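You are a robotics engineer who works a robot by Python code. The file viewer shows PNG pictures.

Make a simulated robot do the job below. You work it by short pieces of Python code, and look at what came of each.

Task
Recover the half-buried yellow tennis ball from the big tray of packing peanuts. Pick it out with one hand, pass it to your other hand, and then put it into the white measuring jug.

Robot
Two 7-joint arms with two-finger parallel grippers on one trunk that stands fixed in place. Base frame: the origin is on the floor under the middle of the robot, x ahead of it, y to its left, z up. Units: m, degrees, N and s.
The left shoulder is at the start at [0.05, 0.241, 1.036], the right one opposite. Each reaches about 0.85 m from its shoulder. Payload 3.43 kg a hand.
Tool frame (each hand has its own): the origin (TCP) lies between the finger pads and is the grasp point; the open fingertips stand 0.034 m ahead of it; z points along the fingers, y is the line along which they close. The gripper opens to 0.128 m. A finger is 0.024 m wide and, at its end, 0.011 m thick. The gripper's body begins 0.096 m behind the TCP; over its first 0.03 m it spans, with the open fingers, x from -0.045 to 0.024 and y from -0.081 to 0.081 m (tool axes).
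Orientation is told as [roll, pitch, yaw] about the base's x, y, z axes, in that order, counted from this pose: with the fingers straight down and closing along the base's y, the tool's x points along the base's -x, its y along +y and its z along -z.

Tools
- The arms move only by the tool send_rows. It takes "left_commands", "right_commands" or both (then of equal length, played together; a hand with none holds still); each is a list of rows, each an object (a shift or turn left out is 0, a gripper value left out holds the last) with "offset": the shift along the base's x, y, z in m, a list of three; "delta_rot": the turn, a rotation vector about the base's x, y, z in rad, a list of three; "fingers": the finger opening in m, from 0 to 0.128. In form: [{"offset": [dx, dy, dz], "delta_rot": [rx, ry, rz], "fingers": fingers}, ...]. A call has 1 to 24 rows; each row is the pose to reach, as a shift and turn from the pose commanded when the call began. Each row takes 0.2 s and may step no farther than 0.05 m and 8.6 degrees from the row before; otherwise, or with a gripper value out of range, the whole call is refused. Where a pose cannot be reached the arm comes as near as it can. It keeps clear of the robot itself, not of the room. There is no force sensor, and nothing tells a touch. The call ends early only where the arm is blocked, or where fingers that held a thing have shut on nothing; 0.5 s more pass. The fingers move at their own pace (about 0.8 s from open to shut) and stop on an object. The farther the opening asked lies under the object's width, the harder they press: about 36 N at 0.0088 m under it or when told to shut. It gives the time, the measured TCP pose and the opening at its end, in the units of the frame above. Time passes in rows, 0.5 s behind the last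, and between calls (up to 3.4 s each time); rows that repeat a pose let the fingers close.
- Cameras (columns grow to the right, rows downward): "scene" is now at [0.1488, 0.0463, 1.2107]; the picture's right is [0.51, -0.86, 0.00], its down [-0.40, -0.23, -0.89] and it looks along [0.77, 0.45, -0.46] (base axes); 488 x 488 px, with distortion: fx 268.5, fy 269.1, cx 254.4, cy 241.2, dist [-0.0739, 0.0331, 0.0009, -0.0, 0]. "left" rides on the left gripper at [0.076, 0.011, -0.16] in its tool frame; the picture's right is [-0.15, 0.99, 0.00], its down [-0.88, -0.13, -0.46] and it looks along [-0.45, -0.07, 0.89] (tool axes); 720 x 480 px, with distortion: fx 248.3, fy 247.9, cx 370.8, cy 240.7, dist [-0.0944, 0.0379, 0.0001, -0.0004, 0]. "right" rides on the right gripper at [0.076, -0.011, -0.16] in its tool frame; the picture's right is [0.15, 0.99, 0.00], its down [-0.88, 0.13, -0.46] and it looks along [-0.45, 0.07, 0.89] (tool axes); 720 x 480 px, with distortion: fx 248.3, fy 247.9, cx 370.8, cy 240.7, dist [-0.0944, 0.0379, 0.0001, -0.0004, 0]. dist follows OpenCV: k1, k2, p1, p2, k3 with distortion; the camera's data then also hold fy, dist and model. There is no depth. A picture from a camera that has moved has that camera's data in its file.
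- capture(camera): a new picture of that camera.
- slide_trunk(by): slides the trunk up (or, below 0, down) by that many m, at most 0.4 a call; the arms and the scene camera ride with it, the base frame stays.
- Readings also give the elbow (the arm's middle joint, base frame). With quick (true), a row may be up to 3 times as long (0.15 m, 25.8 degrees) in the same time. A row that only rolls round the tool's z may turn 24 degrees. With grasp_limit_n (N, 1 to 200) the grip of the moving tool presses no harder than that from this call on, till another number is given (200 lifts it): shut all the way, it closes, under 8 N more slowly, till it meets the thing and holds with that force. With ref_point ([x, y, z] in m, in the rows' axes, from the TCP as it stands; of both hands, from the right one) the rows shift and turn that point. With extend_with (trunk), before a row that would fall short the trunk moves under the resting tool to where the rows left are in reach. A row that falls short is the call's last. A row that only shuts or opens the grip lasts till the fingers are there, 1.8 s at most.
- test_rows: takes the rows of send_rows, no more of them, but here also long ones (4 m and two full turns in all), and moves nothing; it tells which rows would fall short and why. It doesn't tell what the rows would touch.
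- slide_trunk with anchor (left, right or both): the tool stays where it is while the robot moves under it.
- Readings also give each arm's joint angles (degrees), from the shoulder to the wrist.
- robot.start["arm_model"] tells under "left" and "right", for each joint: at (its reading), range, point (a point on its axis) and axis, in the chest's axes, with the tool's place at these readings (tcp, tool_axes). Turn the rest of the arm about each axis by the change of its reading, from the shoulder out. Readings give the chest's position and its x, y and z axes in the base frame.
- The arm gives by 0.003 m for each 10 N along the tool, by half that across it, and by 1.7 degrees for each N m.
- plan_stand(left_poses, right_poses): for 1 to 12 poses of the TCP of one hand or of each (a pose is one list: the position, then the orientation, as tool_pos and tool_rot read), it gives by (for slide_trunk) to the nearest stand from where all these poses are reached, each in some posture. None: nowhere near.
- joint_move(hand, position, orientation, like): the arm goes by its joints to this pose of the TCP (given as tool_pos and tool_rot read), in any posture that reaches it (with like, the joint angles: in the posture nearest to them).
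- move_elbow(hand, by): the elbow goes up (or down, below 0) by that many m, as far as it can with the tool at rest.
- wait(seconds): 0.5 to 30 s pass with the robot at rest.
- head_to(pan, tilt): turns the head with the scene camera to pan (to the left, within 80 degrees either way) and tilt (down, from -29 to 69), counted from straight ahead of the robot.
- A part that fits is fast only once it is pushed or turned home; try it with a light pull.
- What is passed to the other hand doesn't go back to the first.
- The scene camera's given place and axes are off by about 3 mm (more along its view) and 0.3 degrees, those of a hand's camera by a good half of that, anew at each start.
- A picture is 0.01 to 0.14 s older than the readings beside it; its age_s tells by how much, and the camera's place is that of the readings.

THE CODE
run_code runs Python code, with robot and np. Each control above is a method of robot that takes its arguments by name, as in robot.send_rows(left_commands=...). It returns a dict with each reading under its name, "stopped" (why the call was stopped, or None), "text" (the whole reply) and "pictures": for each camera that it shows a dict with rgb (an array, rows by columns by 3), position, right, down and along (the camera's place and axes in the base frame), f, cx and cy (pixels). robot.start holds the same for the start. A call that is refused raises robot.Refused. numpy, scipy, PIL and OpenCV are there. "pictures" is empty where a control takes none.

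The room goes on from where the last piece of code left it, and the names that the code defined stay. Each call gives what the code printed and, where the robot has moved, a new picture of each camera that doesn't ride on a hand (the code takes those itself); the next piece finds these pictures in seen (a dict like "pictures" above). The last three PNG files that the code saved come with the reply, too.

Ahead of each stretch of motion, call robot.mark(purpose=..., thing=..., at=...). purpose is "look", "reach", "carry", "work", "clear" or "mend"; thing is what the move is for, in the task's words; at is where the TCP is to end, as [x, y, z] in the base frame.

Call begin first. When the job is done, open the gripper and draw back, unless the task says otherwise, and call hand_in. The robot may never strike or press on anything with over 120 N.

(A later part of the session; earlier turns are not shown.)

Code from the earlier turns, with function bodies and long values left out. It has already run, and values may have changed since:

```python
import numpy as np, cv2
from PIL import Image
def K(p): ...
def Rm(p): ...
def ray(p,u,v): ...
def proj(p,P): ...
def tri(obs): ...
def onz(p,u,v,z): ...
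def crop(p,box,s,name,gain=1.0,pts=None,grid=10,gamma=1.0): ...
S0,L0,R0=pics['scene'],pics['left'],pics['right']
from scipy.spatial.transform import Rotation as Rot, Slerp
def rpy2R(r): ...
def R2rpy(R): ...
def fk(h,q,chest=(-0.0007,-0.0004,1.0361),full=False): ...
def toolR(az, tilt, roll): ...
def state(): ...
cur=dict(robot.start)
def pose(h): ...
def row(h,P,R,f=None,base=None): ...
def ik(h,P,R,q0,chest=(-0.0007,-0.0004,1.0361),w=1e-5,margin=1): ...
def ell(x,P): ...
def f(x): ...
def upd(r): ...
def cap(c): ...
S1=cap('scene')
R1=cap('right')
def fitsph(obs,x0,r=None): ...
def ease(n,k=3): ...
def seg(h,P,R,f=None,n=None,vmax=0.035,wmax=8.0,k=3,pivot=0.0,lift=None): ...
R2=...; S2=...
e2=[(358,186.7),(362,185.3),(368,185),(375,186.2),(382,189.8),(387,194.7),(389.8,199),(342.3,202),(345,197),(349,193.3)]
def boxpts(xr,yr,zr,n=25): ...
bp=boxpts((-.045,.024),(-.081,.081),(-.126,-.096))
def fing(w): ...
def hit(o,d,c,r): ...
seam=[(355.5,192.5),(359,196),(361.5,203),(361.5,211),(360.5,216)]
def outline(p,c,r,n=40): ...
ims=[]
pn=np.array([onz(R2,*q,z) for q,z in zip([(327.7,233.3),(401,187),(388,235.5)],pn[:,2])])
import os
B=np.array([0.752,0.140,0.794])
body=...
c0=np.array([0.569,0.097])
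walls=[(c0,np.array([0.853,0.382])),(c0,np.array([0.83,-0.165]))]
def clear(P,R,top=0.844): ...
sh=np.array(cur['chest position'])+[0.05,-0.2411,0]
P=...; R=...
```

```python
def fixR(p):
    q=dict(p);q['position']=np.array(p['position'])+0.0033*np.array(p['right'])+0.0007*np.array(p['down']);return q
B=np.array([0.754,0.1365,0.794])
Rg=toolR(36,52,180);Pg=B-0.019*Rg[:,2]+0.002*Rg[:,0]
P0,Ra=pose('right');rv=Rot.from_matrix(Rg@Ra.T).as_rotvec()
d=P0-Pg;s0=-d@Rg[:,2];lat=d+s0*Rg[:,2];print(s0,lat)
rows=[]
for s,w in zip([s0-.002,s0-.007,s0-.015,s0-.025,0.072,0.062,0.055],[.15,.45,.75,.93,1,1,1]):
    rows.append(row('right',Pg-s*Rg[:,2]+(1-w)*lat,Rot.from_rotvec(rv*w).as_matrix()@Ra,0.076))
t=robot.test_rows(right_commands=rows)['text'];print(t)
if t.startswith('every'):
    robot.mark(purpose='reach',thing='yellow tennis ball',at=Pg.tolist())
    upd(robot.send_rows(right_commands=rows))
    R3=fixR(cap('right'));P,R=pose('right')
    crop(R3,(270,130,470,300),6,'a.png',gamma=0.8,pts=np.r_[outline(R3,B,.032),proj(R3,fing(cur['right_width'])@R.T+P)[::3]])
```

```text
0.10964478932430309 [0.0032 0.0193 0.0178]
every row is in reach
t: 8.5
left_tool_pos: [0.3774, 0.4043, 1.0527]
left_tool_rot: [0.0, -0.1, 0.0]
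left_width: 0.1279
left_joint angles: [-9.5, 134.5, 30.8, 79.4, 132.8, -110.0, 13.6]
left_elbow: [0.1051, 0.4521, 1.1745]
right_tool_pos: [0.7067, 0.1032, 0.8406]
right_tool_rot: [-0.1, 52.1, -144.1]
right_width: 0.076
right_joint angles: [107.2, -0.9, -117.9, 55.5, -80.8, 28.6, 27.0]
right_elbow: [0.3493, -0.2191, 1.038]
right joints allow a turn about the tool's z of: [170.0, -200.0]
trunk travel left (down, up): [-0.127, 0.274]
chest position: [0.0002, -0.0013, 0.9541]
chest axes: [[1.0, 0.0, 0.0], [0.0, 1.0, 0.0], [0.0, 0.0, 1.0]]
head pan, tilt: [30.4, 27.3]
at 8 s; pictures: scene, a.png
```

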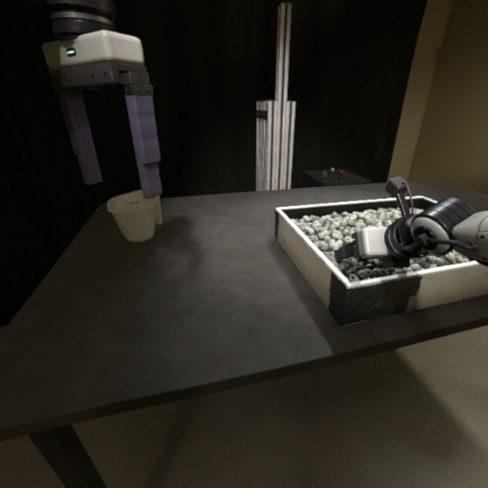

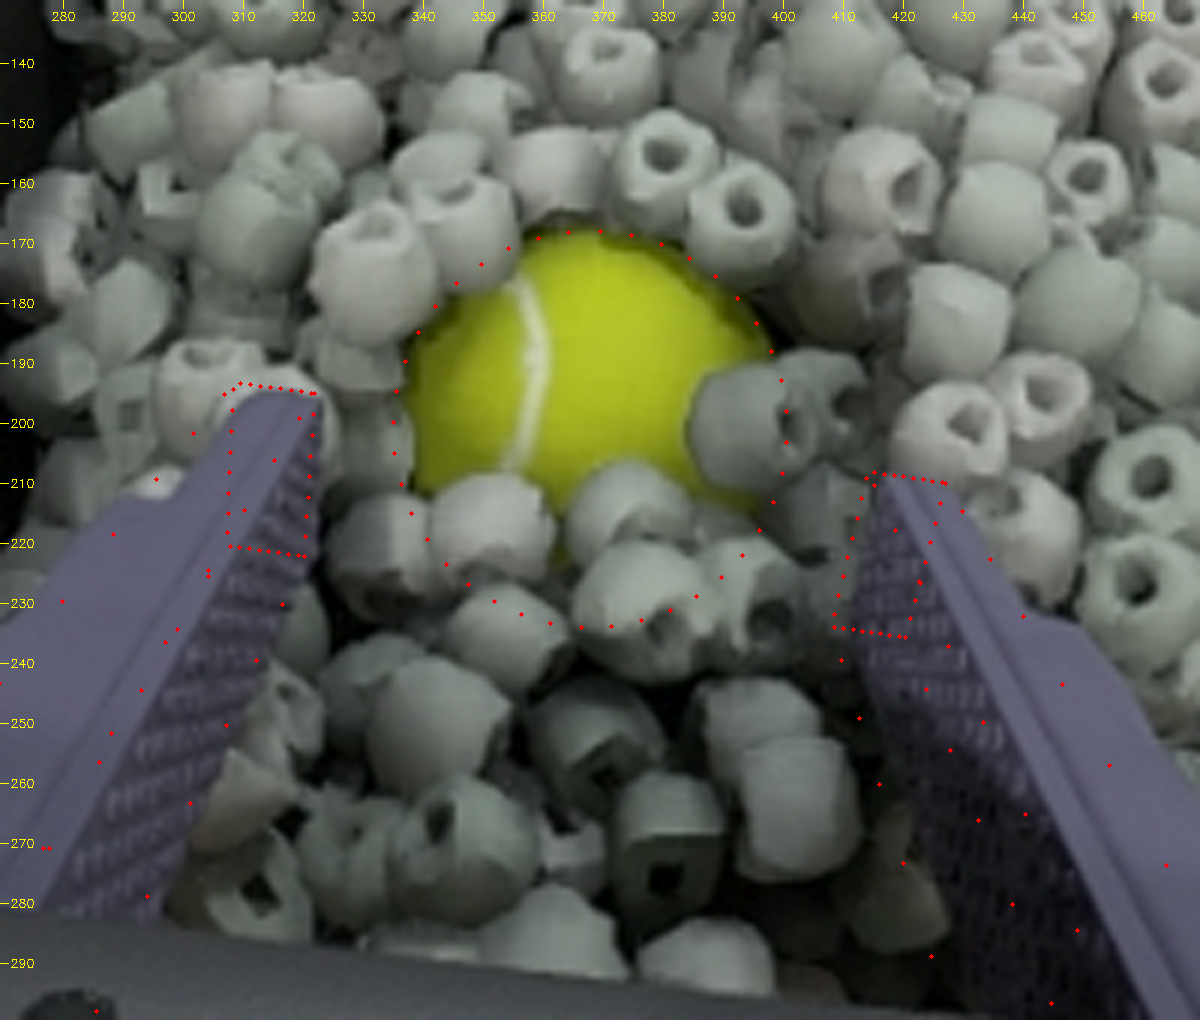

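```python
rows=seg('right',Pg,Rg,n=9,k=2)
t=robot.test_rows(right_commands=rows)['text'];print(t,Pg)
if t.startswith('every'):
    upd(robot.send_rows(right_commands=rows))
    R4=fixR(cap('right'));P,R=pose('right')
    crop(R4,(270,130,470,300),6,'a.png',gamma=0.8,pts=np.r_[outline(R4,B,.032),proj(R4,fing(cur['right_width'])@R.T+P)[::3]])
    S4=cap('scene');crop(S4,(300,180,460,310),7,'b.png',gamma=0.6)
```

```text
every row is in reach [0.7429 0.1284 0.8073]
t: 11.3
left_tool_pos: [0.3774, 0.4042, 1.0527]
left_tool_rot: [0.0, -0.1, 0.0]
left_width: 0.1279
left_joint angles: [-9.5, 134.5, 30.8, 79.4, 132.8, -110.0, 13.6]
left_elbow: [0.1051, 0.4521, 1.1745]
right_tool_pos: [0.7419, 0.1267, 0.8088]
right_tool_rot: [-0.2, 52.1, -144.2]
right_width: 0.076
right_joint angles: [95.0, -12.3, -109.6, 28.6, -73.8, 32.8, 5.7]
right_elbow: [0.3499, -0.1573, 0.9765]
right joints allow a turn about the tool's z of: [170.0, -180.0]
trunk travel left (down, up): [-0.127, 0.274]
chest position: [0.0002, -0.0013, 0.9541]
chest axes: [[1.0, 0.0, 0.0], [0.0, 1.0, 0.0001], [0.0, -0.0001, 1.0]]
head pan, tilt: [30.4, 27.3]
at 12 s; pictures: scene, a.png, b.png
```

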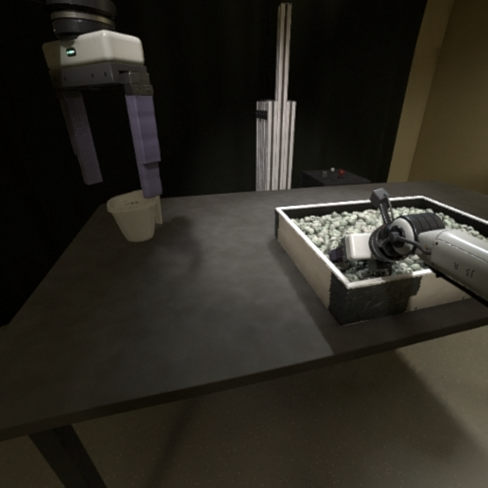

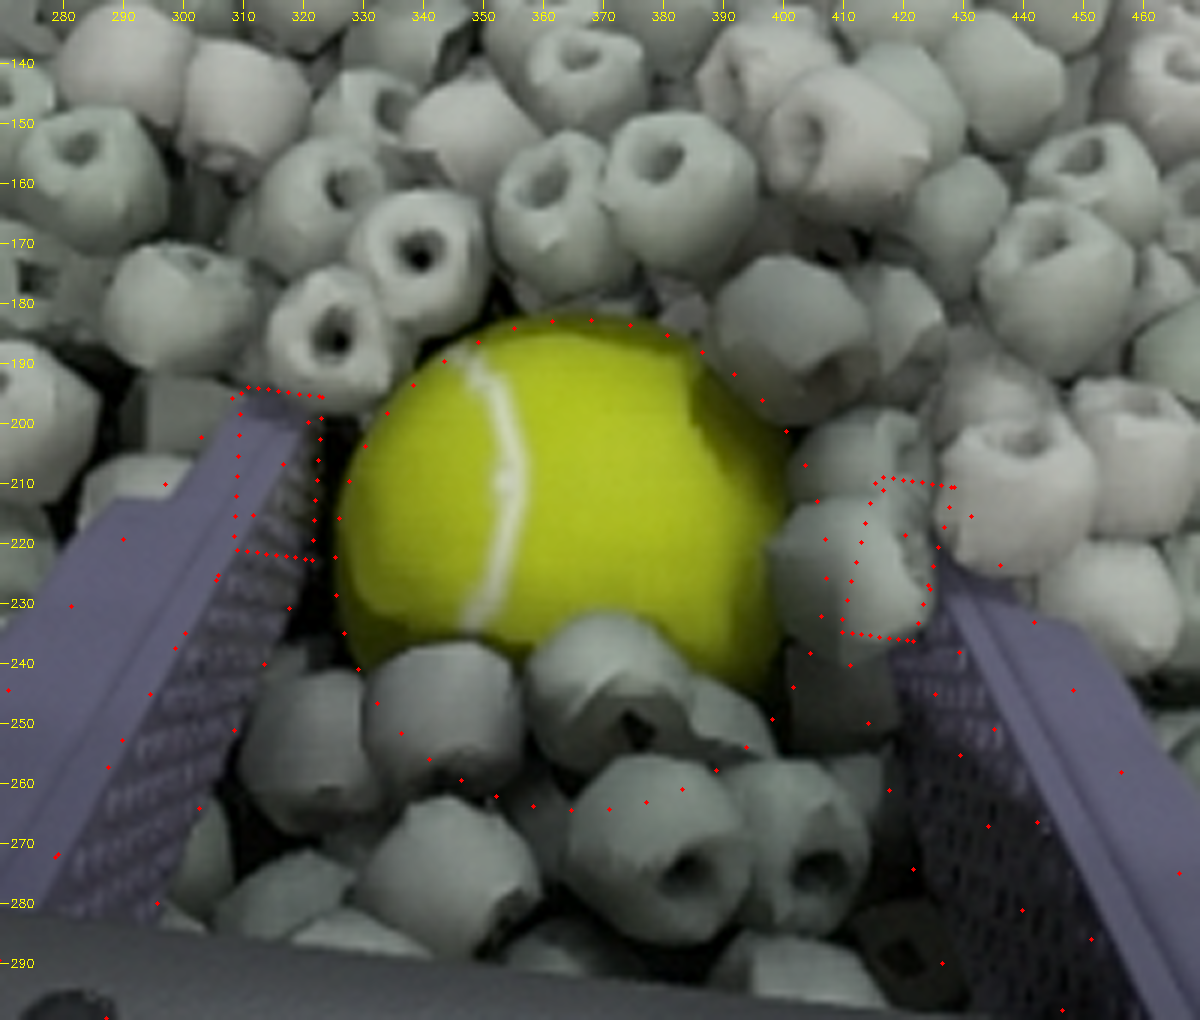

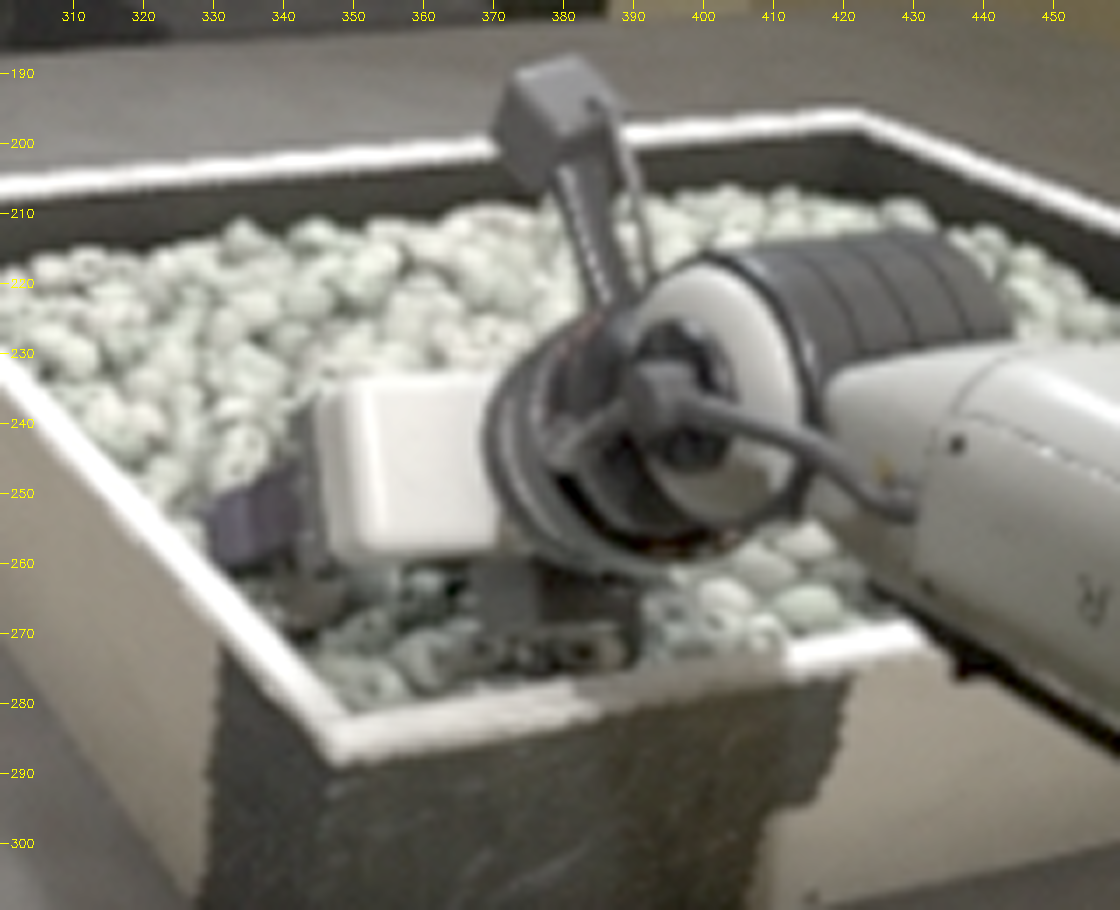

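```python
robot.mark(purpose='reach',thing='yellow tennis ball',at=cur['right_tool_pos'])
upd(robot.send_rows(right_commands=[{'fingers':0.045}],grasp_limit_n=25))
R5=fixR(cap('right'));P,R=pose('right')
crop(R5,(270,130,470,300),6,'a.png',gamma=0.8,pts=np.r_[outline(R5,B,.032),proj(R5,fing(cur['right_width'])@R.T+P)[::3]])
```

```text
t: 13.2
left_tool_pos: [0.3774, 0.4043, 1.0527]
left_tool_rot: [0.0, -0.1, 0.0]
left_width: 0.1279
left_joint angles: [-9.6, 134.5, 30.8, 79.4, 132.8, -110.0, 13.6]
left_elbow: [0.1051, 0.4521, 1.1745]
right_tool_pos: [0.7422, 0.128, 0.8091]
right_tool_rot: [-0.1, 51.9, -144.1]
right_width: 0.0534
right_joint angles: [94.9, -12.6, -109.5, 28.1, -73.7, 32.9, 5.4]
right_elbow: [0.3491, -0.1567, 0.973]
right joints allow a turn about the tool's z of: [170.0, -180.0]
trunk travel left (down, up): [-0.127, 0.274]
chest position: [0.0002, -0.0013, 0.9541]
chest axes: [[1.0, 0.0, 0.0], [0.0, 1.0, 0.0], [0.0, 0.0, 1.0]]
head pan, tilt: [30.4, 27.3]
at 13 s; pictures: scene, a.png
```

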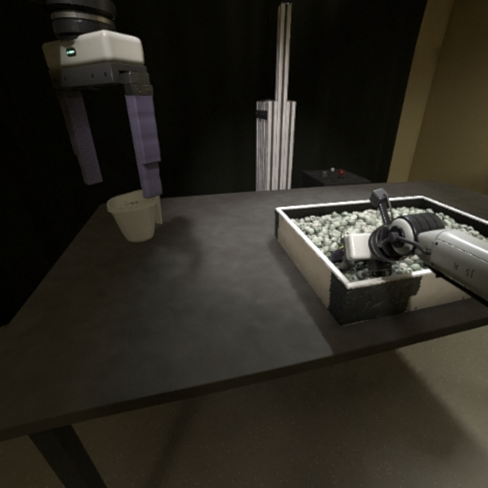

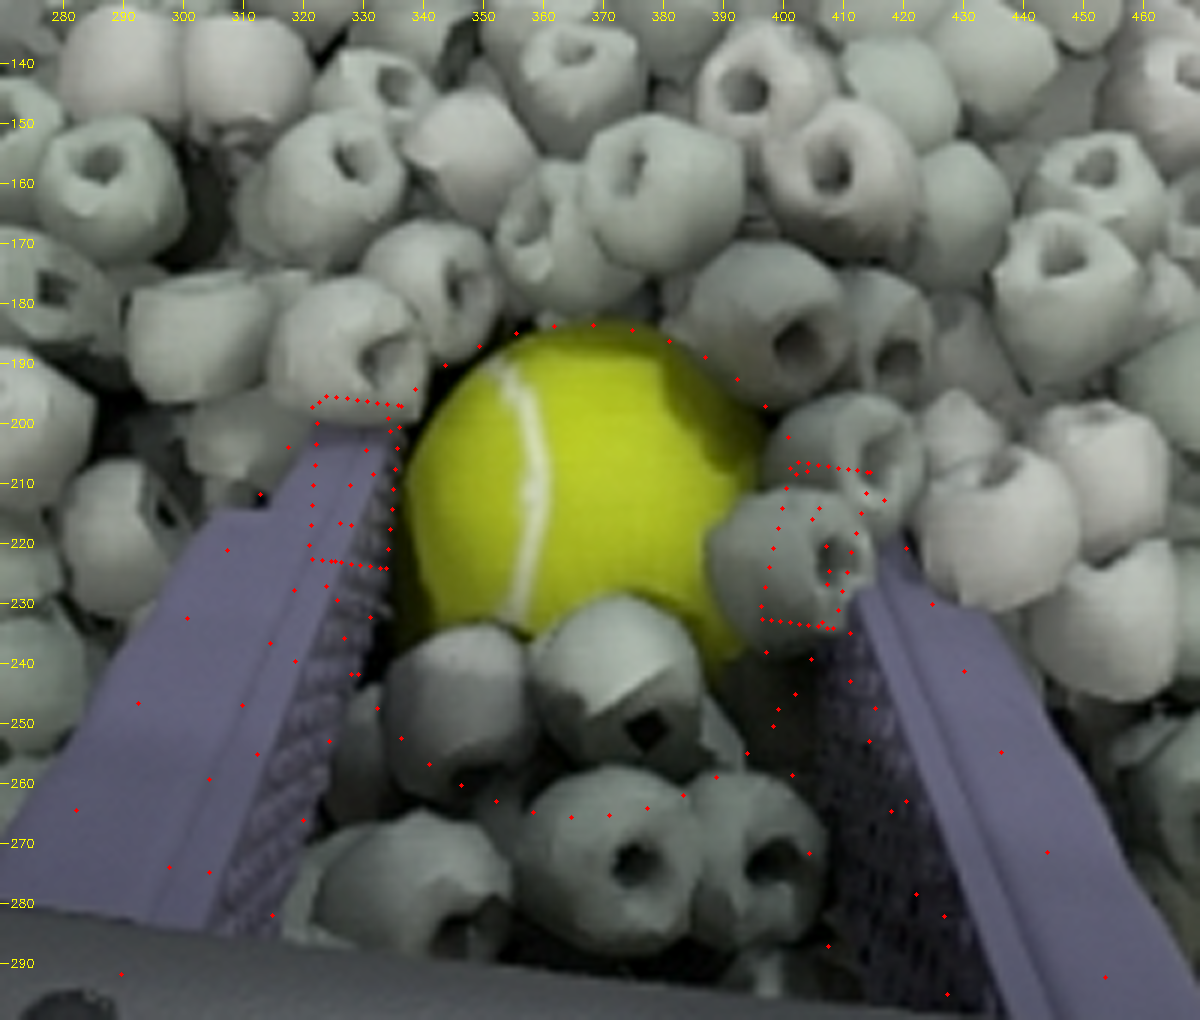

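```python
P,R=pose('right');Pl=P+[-0.004,-0.008,0.10]
rows=seg('right',Pl,R,n=9,k=3)
t=robot.test_rows(right_commands=rows)['text'];print(t,Pl)
if t.startswith('every'):
    robot.mark(purpose='carry',thing='yellow tennis ball',at=Pl.tolist())
    upd(robot.send_rows(right_commands=rows))
    R6=fixR(cap('right'));P,R=pose('right')
    crop(R6,(270,130,470,320),6,'a.png',gamma=0.8)
    crop(R6,(0,0,720,480),2,'c.png',grid=50)
    S6=cap('scene');crop(S6,(300,160,460,310),7,'b.png',gamma=0.6)
```

```text
every row is in reach [0.7382 0.12   0.9091]
t: 18.8
left_tool_pos: [0.3771, 0.4035, 1.0533]
left_tool_rot: [0.0, -0.1, 0.0]
left_width: 0.1279
left_joint angles: [-9.6, 134.5, 30.8, 79.4, 132.8, -110.0, 13.6]
left_elbow: [0.1051, 0.4521, 1.1745]
right_tool_pos: [0.7394, 0.1195, 0.9088]
right_tool_rot: [-0.1, 51.9, -144.1]
right_width: 0.0483
right_joint angles: [103.9, -12.3, -104.4, 26.1, -70.4, 42.8, 2.3]
right_elbow: [0.343, -0.1593, 1.0218]
right joints allow a turn about the tool's z of: [170.0, -170.0]
trunk travel left (down, up): [-0.127, 0.274]
chest position: [0.0002, -0.0013, 0.9541]
chest axes: [[1.0, 0.0, 0.0], [0.0, 1.0, 0.0], [0.0, 0.0, 1.0]]
head pan, tilt: [30.4, 27.3]
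at 19 s; pictures: scene, a.png, c.png, b.png
```

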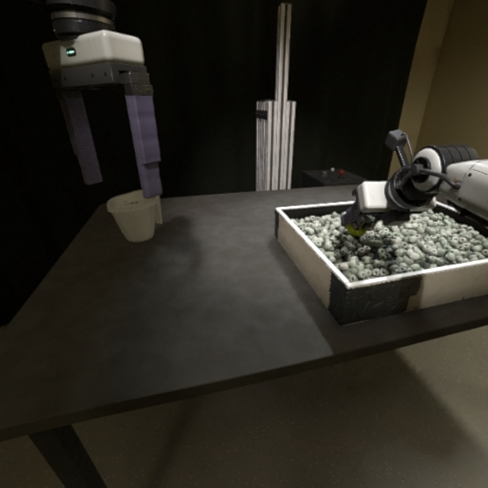

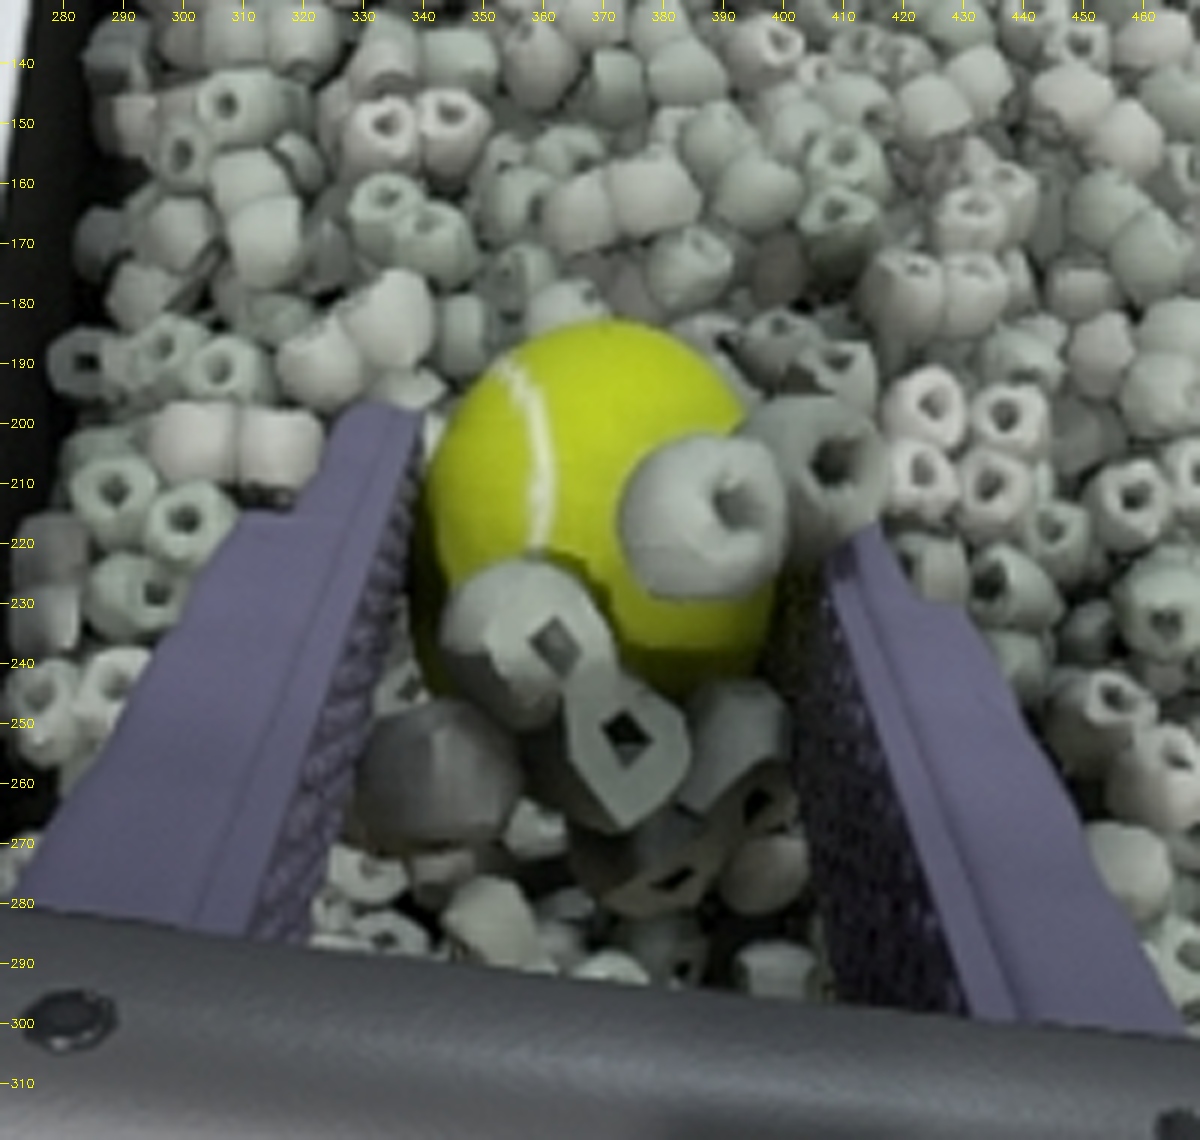

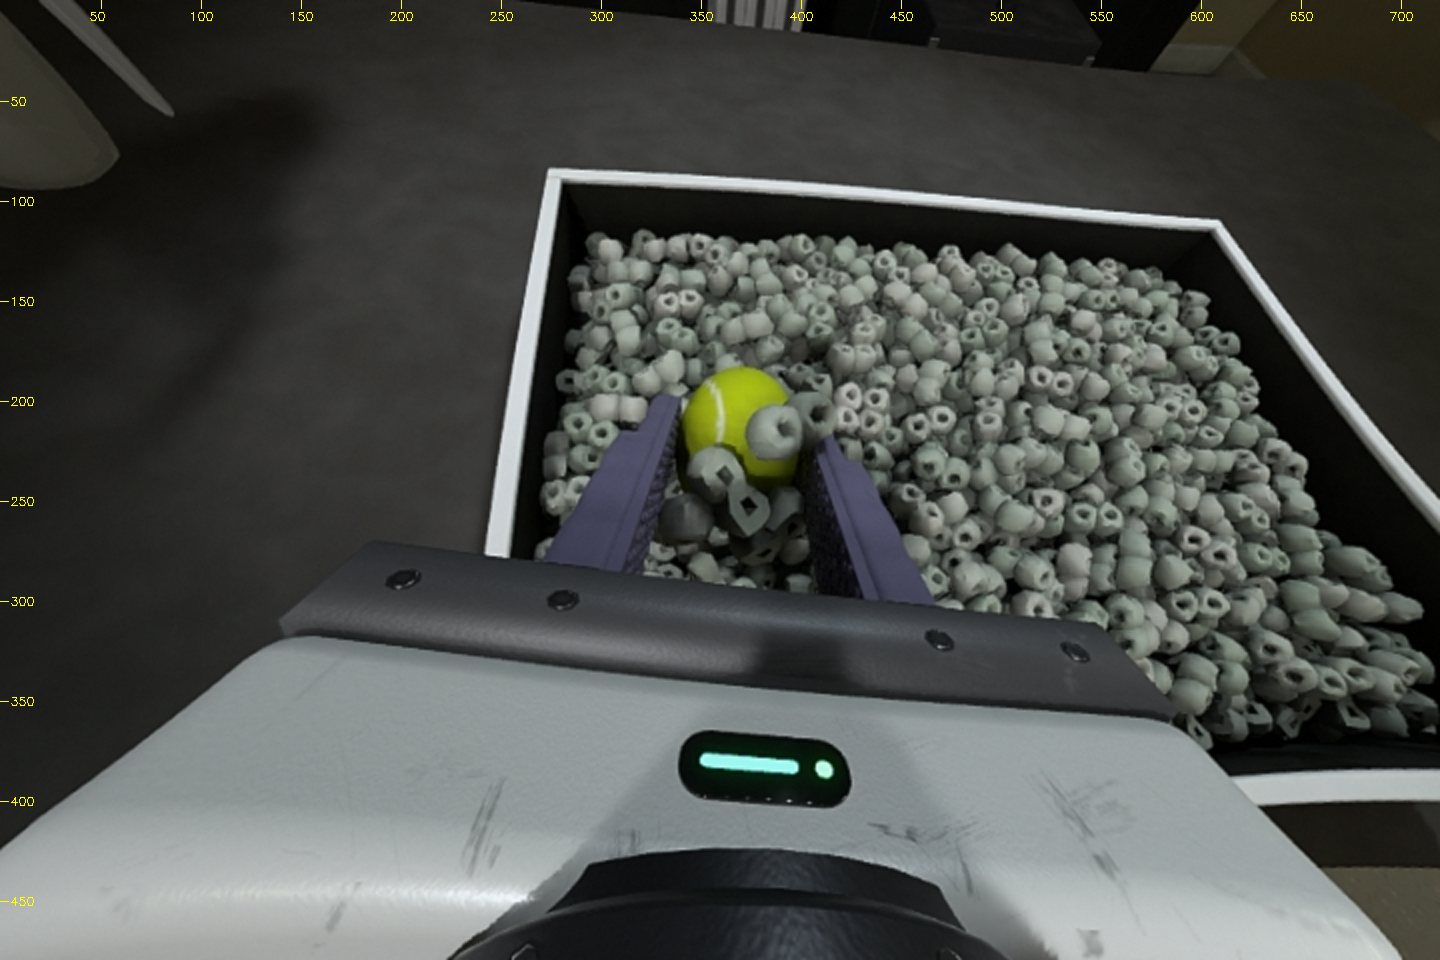

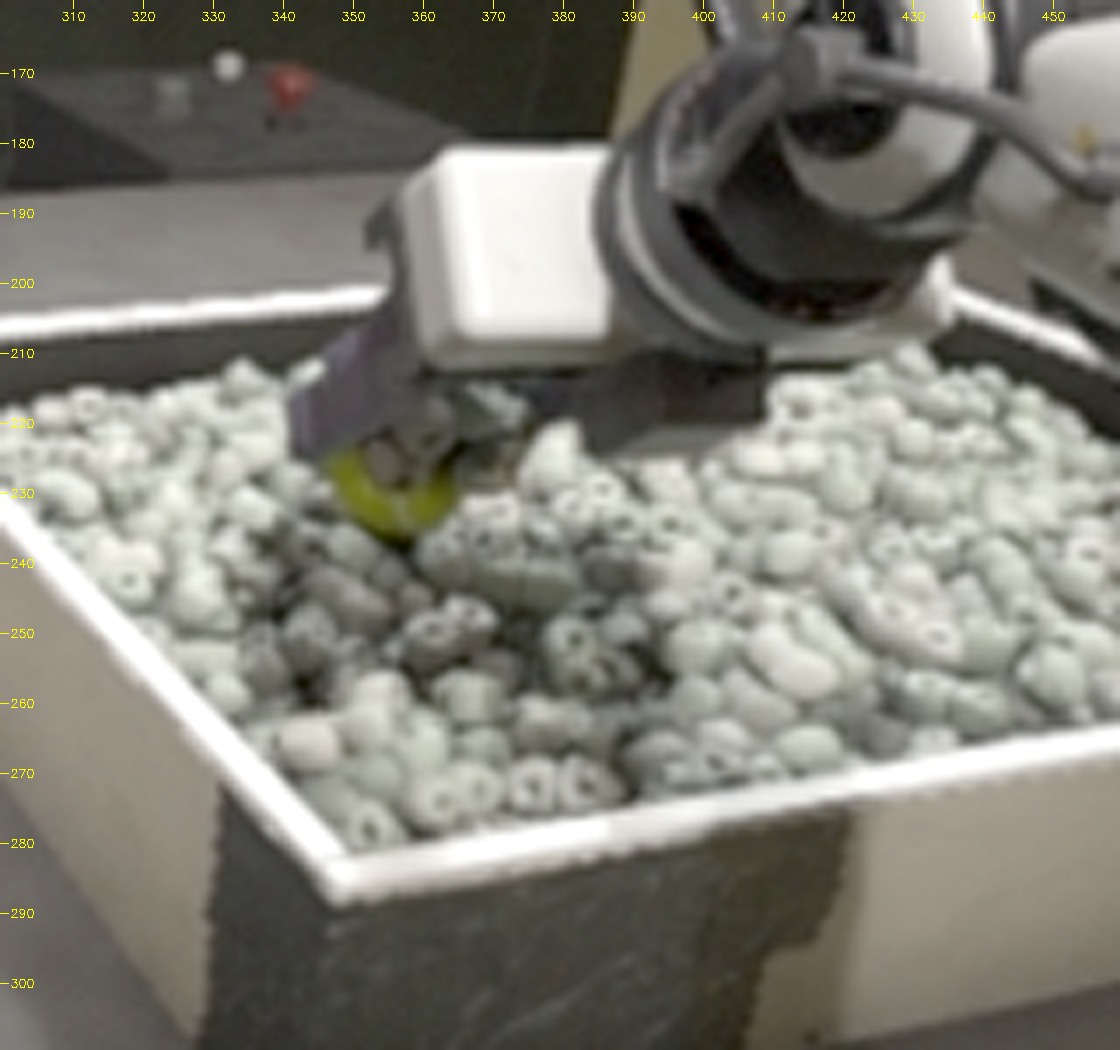

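```python
robot.mark(purpose='carry',thing='yellow tennis ball',at=cur['right_tool_pos'])
upd(robot.send_rows(right_commands=[{'fingers':0.054}]))
R7=fixR(cap('right'));P,R=pose('right')
crop(R7,(270,130,470,320),6,'a.png',gamma=0.8)
S7=cap('scene');crop(S7,(300,160,460,310),7,'b.png',gamma=0.6)
```

```text
t: 19.7
left_tool_pos: [0.377, 0.4035, 1.0534]
left_tool_rot: [0.0, -0.1, 0.0]
left_width: 0.1279
left_joint angles: [-9.6, 134.5, 30.8, 79.4, 132.8, -110.0, 13.6]
left_elbow: [0.1051, 0.4521, 1.1745]
right_tool_pos: [0.7397, 0.1193, 0.9084]
right_tool_rot: [-0.1, 51.9, -144.1]
right_width: 0.0543
right_joint angles: [103.8, -12.3, -104.3, 26.0, -70.4, 42.8, 2.2]
right_elbow: [0.343, -0.1593, 1.0218]
right joints allow a turn about the tool's z of: [170.0, -170.0]
trunk travel left (down, up): [-0.127, 0.274]
chest position: [0.0002, -0.0013, 0.9541]
chest axes: [[1.0, 0.0, 0.0], [0.0, 1.0, 0.0], [0.0, 0.0, 1.0]]
head pan, tilt: [30.4, 27.3]
at 20 s; pictures: scene, a.png, b.png
```

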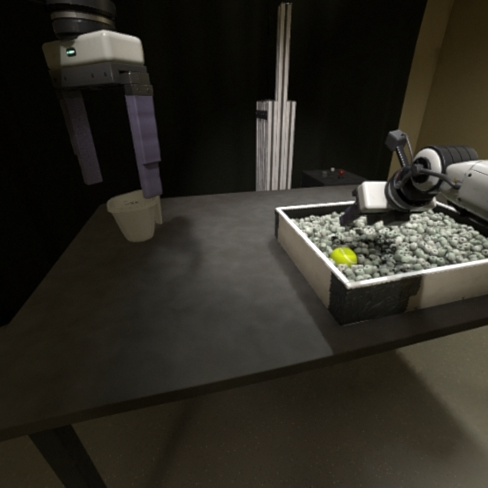

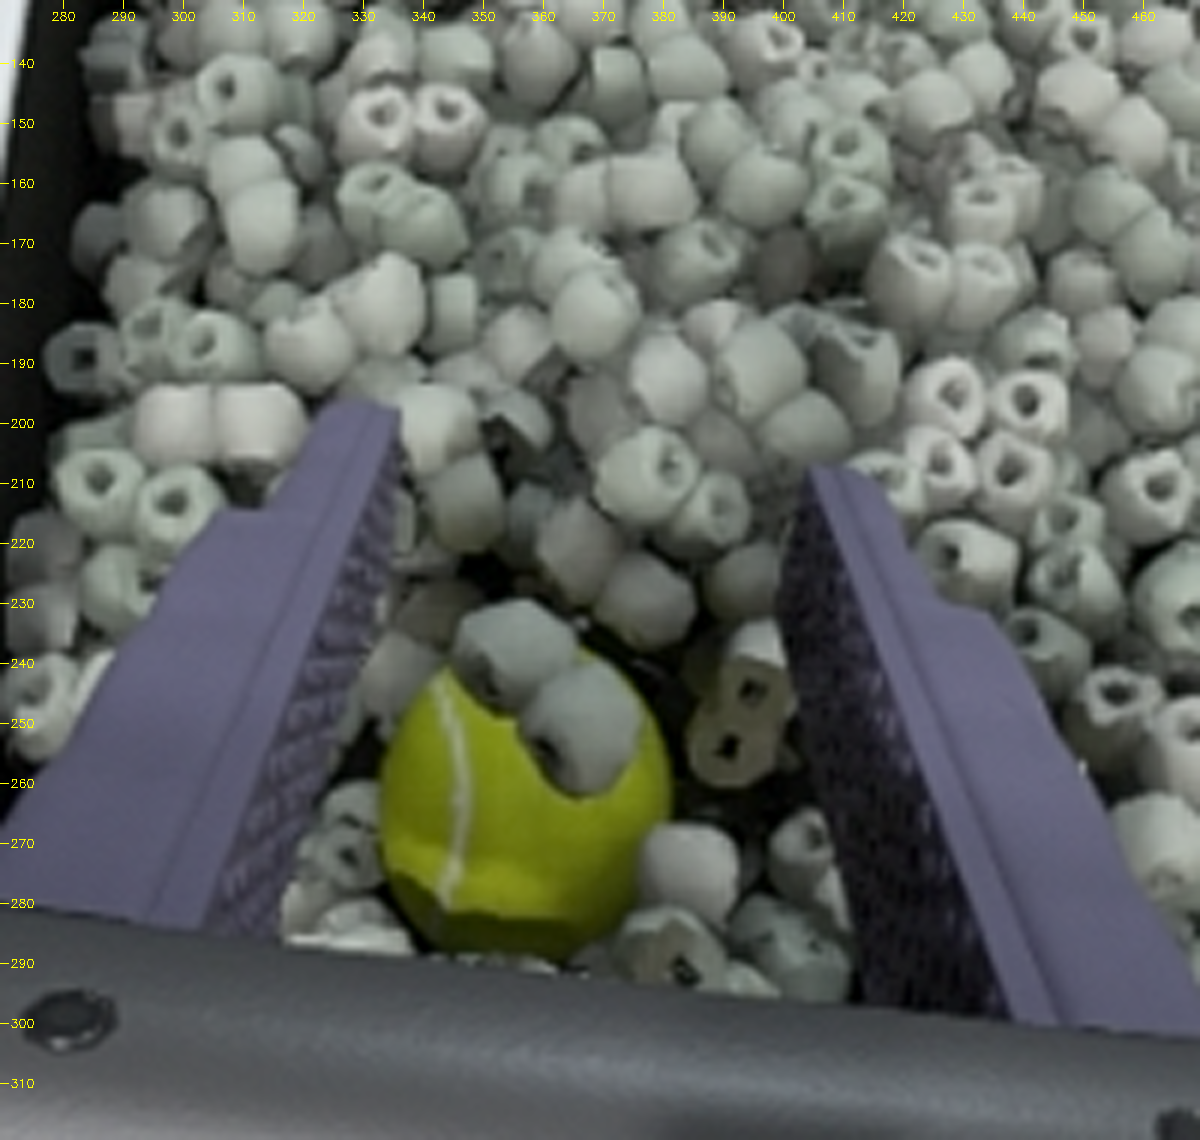

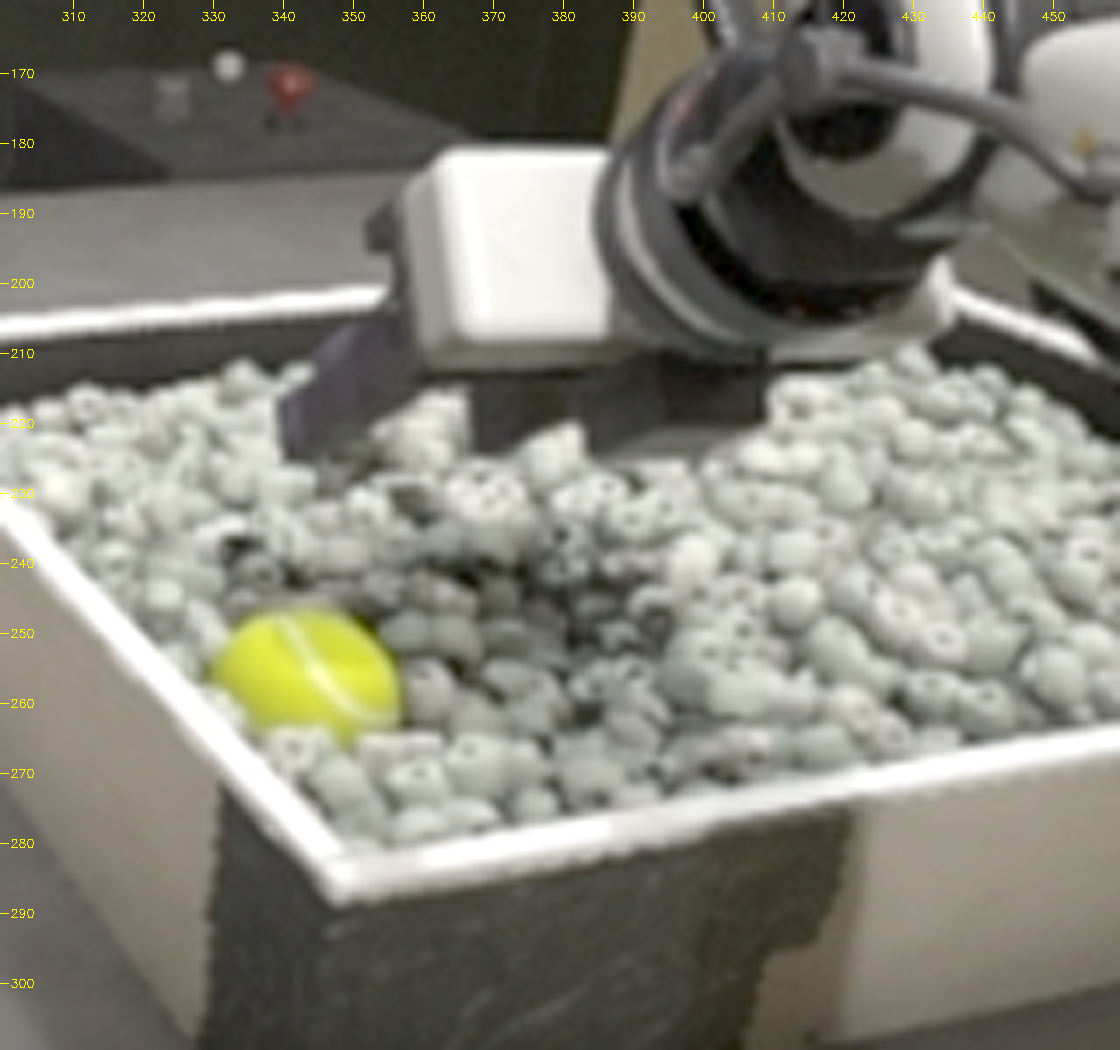

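```python
R8=fixR(cap('right'));S8=cap('scene')
crop(R8,(300,200,430,310),9,'a.png',gamma=0.8)
crop(S8,(310,225,390,295),12,'b.png',gamma=0.8)
crop(R8,(0,0,720,480),2,'c.png',grid=50)
```

```text
at 24 s; pictures: a.png, b.png, c.png
```

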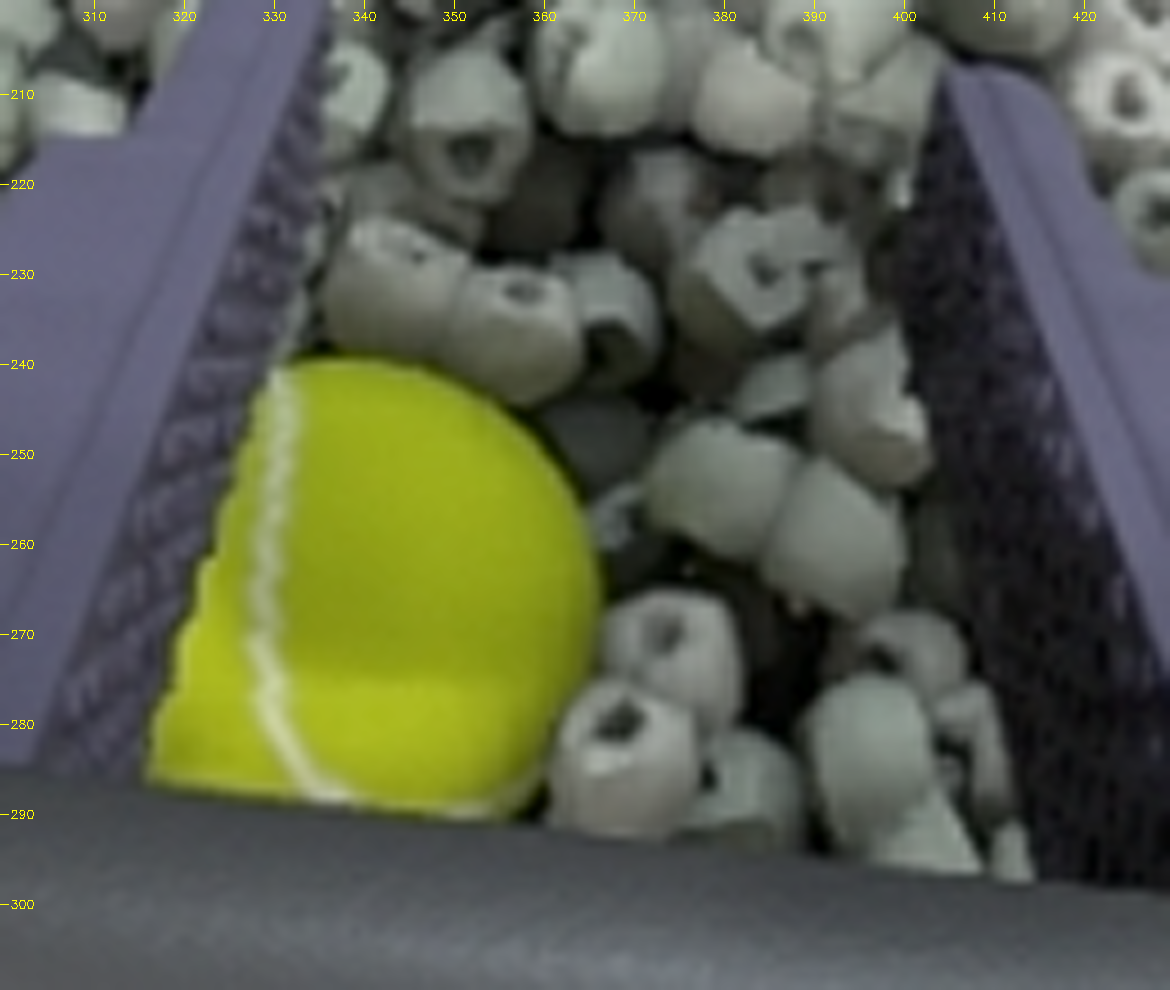

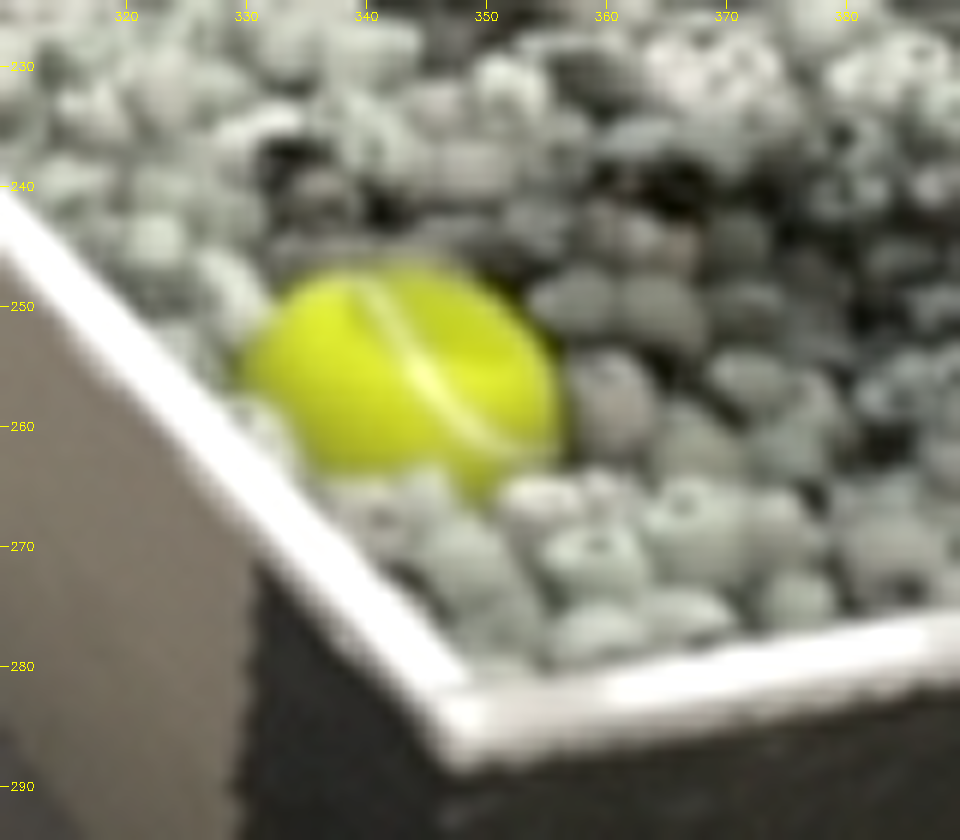

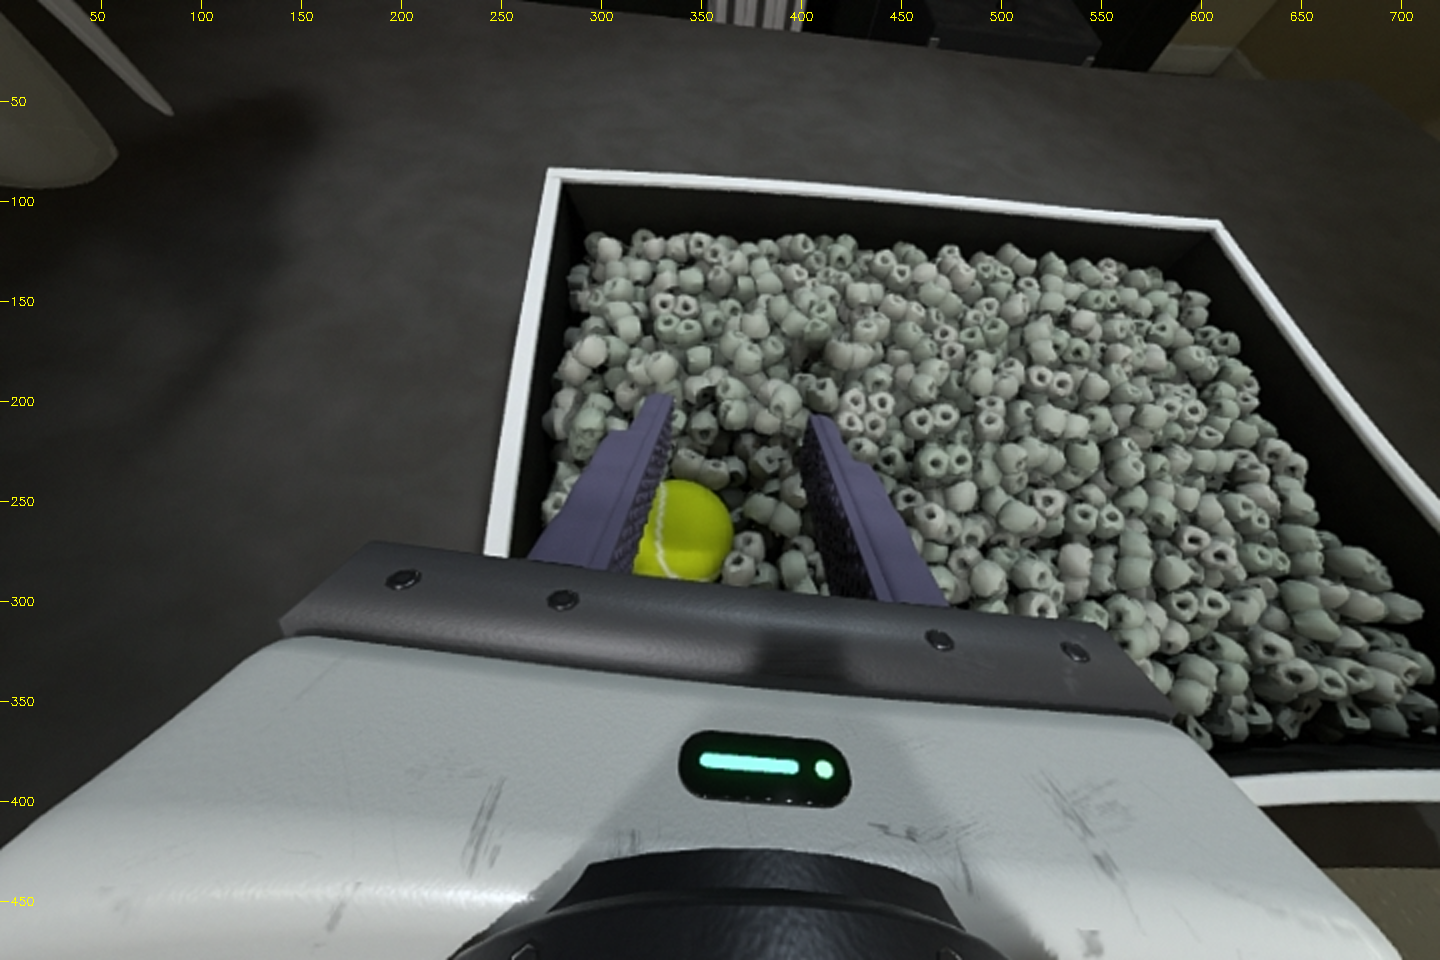

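```python
def yedge(p,box,thr=0.25):
    x0,y0,x1,y1=box;a=p['rgb'][y0:y1,x0:x1].astype(np.float32)
    a=cv2.resize(a,None,fx=4,fy=4,interpolation=cv2.INTER_CUBIC)
    y=(a[...,0]+a[...,1])/2-a[...,2];m=(y>np.percentile(y[y>25],50)*0.4).astype(np.uint8)
    c=max(cv2.findContours(m,cv2.RETR_EXTERNAL,cv2.CHAIN_APPROX_NONE)[0],key=len)[:,0]
    return (c+.5)/4-.5+[x0,y0]
def fixS(p):
    q=dict(p);q['cx']=p['cx']+0.3;q['cy']=p['cy']+0.6;return q
e8=[(333,239.5),(340,239),(347,240.3),(354,243.3),(360,248.7),(364,256),(366,264),(365.7,272),(358,289)]
s8=[(329.7,255),(332,251),(335.5,248),(341,246.3),(346,246.8),(350.5,249),(354,252.7),(356,257),(356.2,261)]
print(fitsph([(fixS(S8),s8),(R8,e8)],[.73,.14,.8,.03]))
print(fitsph([(R8,e8)],[.73,.14,.8],.032),fitsph([(fixS(S8),s8)],[.73,.14,.8],.032))
B=fitsph([(fixS(S8),s8),(R8,e8)],[.73,.14,.8,.03])[0][:3]
print('rim', [onz(R8,*q,0.842) for q in [(277,87),(249,277),(640,395),(715,392)]])
print(tri([(R8,277,87),(fixR(R2),272,67),(fixS(S0),276.5,233)]))
for az in (30,36,42,48):
  for tilt in (44,46,48,50,52):
    R=toolR(az,tilt,180);P=B-0.019*R[:,2]+0.002*R[:,0]
    print(az,tilt,P,np.linalg.norm(P-.236*R[:,2]-sh).round(4),np.min([clear(P-s*R[:,2],R) for s in np.linspace(0,.08,9)],axis=0),robot.test_rows(right_commands=[row('right',P-.07*R[:,2],R),row('right',P,R)])['text'][:60])
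```

```text
(array([0.733 , 0.1435, 0.7966, 0.0321]), np.float64(0.0008519326437372993))
(array([0.7315, 0.1425, 0.801 ]), np.float64(0.000599832963455206)) (array([0.7361, 0.144 , 0.7952]), np.float64(0.000262191324174009))
rim [array([0.8488, 0.3749, 0.842 ]), array([0.6609, 0.1841, 0.842 ]), array([ 0.8206, -0.1486,  0.842 ]), array([ 0.8712, -0.1976,  0.842 ])]
(array([0.8501, 0.3769, 0.8426]), [0.0017435823732437588, 0.0004830629968344564, 0.001464093829953193])
30 44 [0.7228 0.1376 0.8116] 0.6092 [0.0062 0.027 ] right hand would fall short: row 2 (row 2: the arm would mee
30 46 [0.7224 0.1374 0.8112] 0.6026 [0.0052 0.0224] every row is in reach
30 48 [0.7219 0.1371 0.8108] 0.5963 [0.0042 0.0177] every row is in reach
30 50 [0.7215 0.1369 0.8103] 0.5903 [0.003  0.0129] every row is in reach
30 52 [0.7211 0.1366 0.8099] 0.5846 [0.0018 0.008 ] every row is in reach
36 44 [0.7235 0.1366 0.8116] 0.6106 [0.0113 0.0262] right hand would fall short: row 2 (row 2: the arm would mee
36 46 [0.7231 0.1363 0.8112] 0.6041 [0.0107 0.0216] every row is in reach
36 48 [0.7227 0.136  0.8108] 0.5979 [0.01   0.0169] every row is in reach
36 50 [0.7223 0.1357 0.8103] 0.5919 [0.0093 0.0121] every row is in reach
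36 52 [0.7219 0.1354 0.8099] 0.5863 [0.0085 0.0072] every row is in reach
42 44 [0.7243 0.1356 0.8116] 0.6145 [0.0171 0.0265] right hand would fall short: row 2 (row 2: the arm would mee
42 46 [0.7239 0.1353 0.8112] 0.6082 [0.0169 0.0218] every row is in reach
42 48 [0.7235 0.1349 0.8108] 0.6021 [0.0167 0.017 ] every row is in reach
42 50 [0.7231 0.1346 0.8103] 0.5964 [0.0135 0.0122] every row is in reach
42 52 [0.7228 0.1343 0.8099] 0.5909 [0.0102 0.0073] every row is in reach
48 44 [0.7251 0.1348 0.8116] 0.6208 [0.0209 0.0265] right hand would fall short: row 2 (row 2: the arm is stretc
48 46 [0.7248 0.1344 0.8112] 0.6148 [0.021  0.0218] right hand would fall short: row 2 (row 2: the arm is stretc
48 48 [0.7245 0.134  0.8108] 0.609 [0.021 0.017] every row is in reach
48 50 [0.7241 0.1336 0.8103] 0.6035 [0.0207 0.0122] every row is in reach
48 52 [0.7238 0.1333 0.8099] 0.5983 [0.0189 0.0073] every row is in reach
at 24 s; pictures: scene
```

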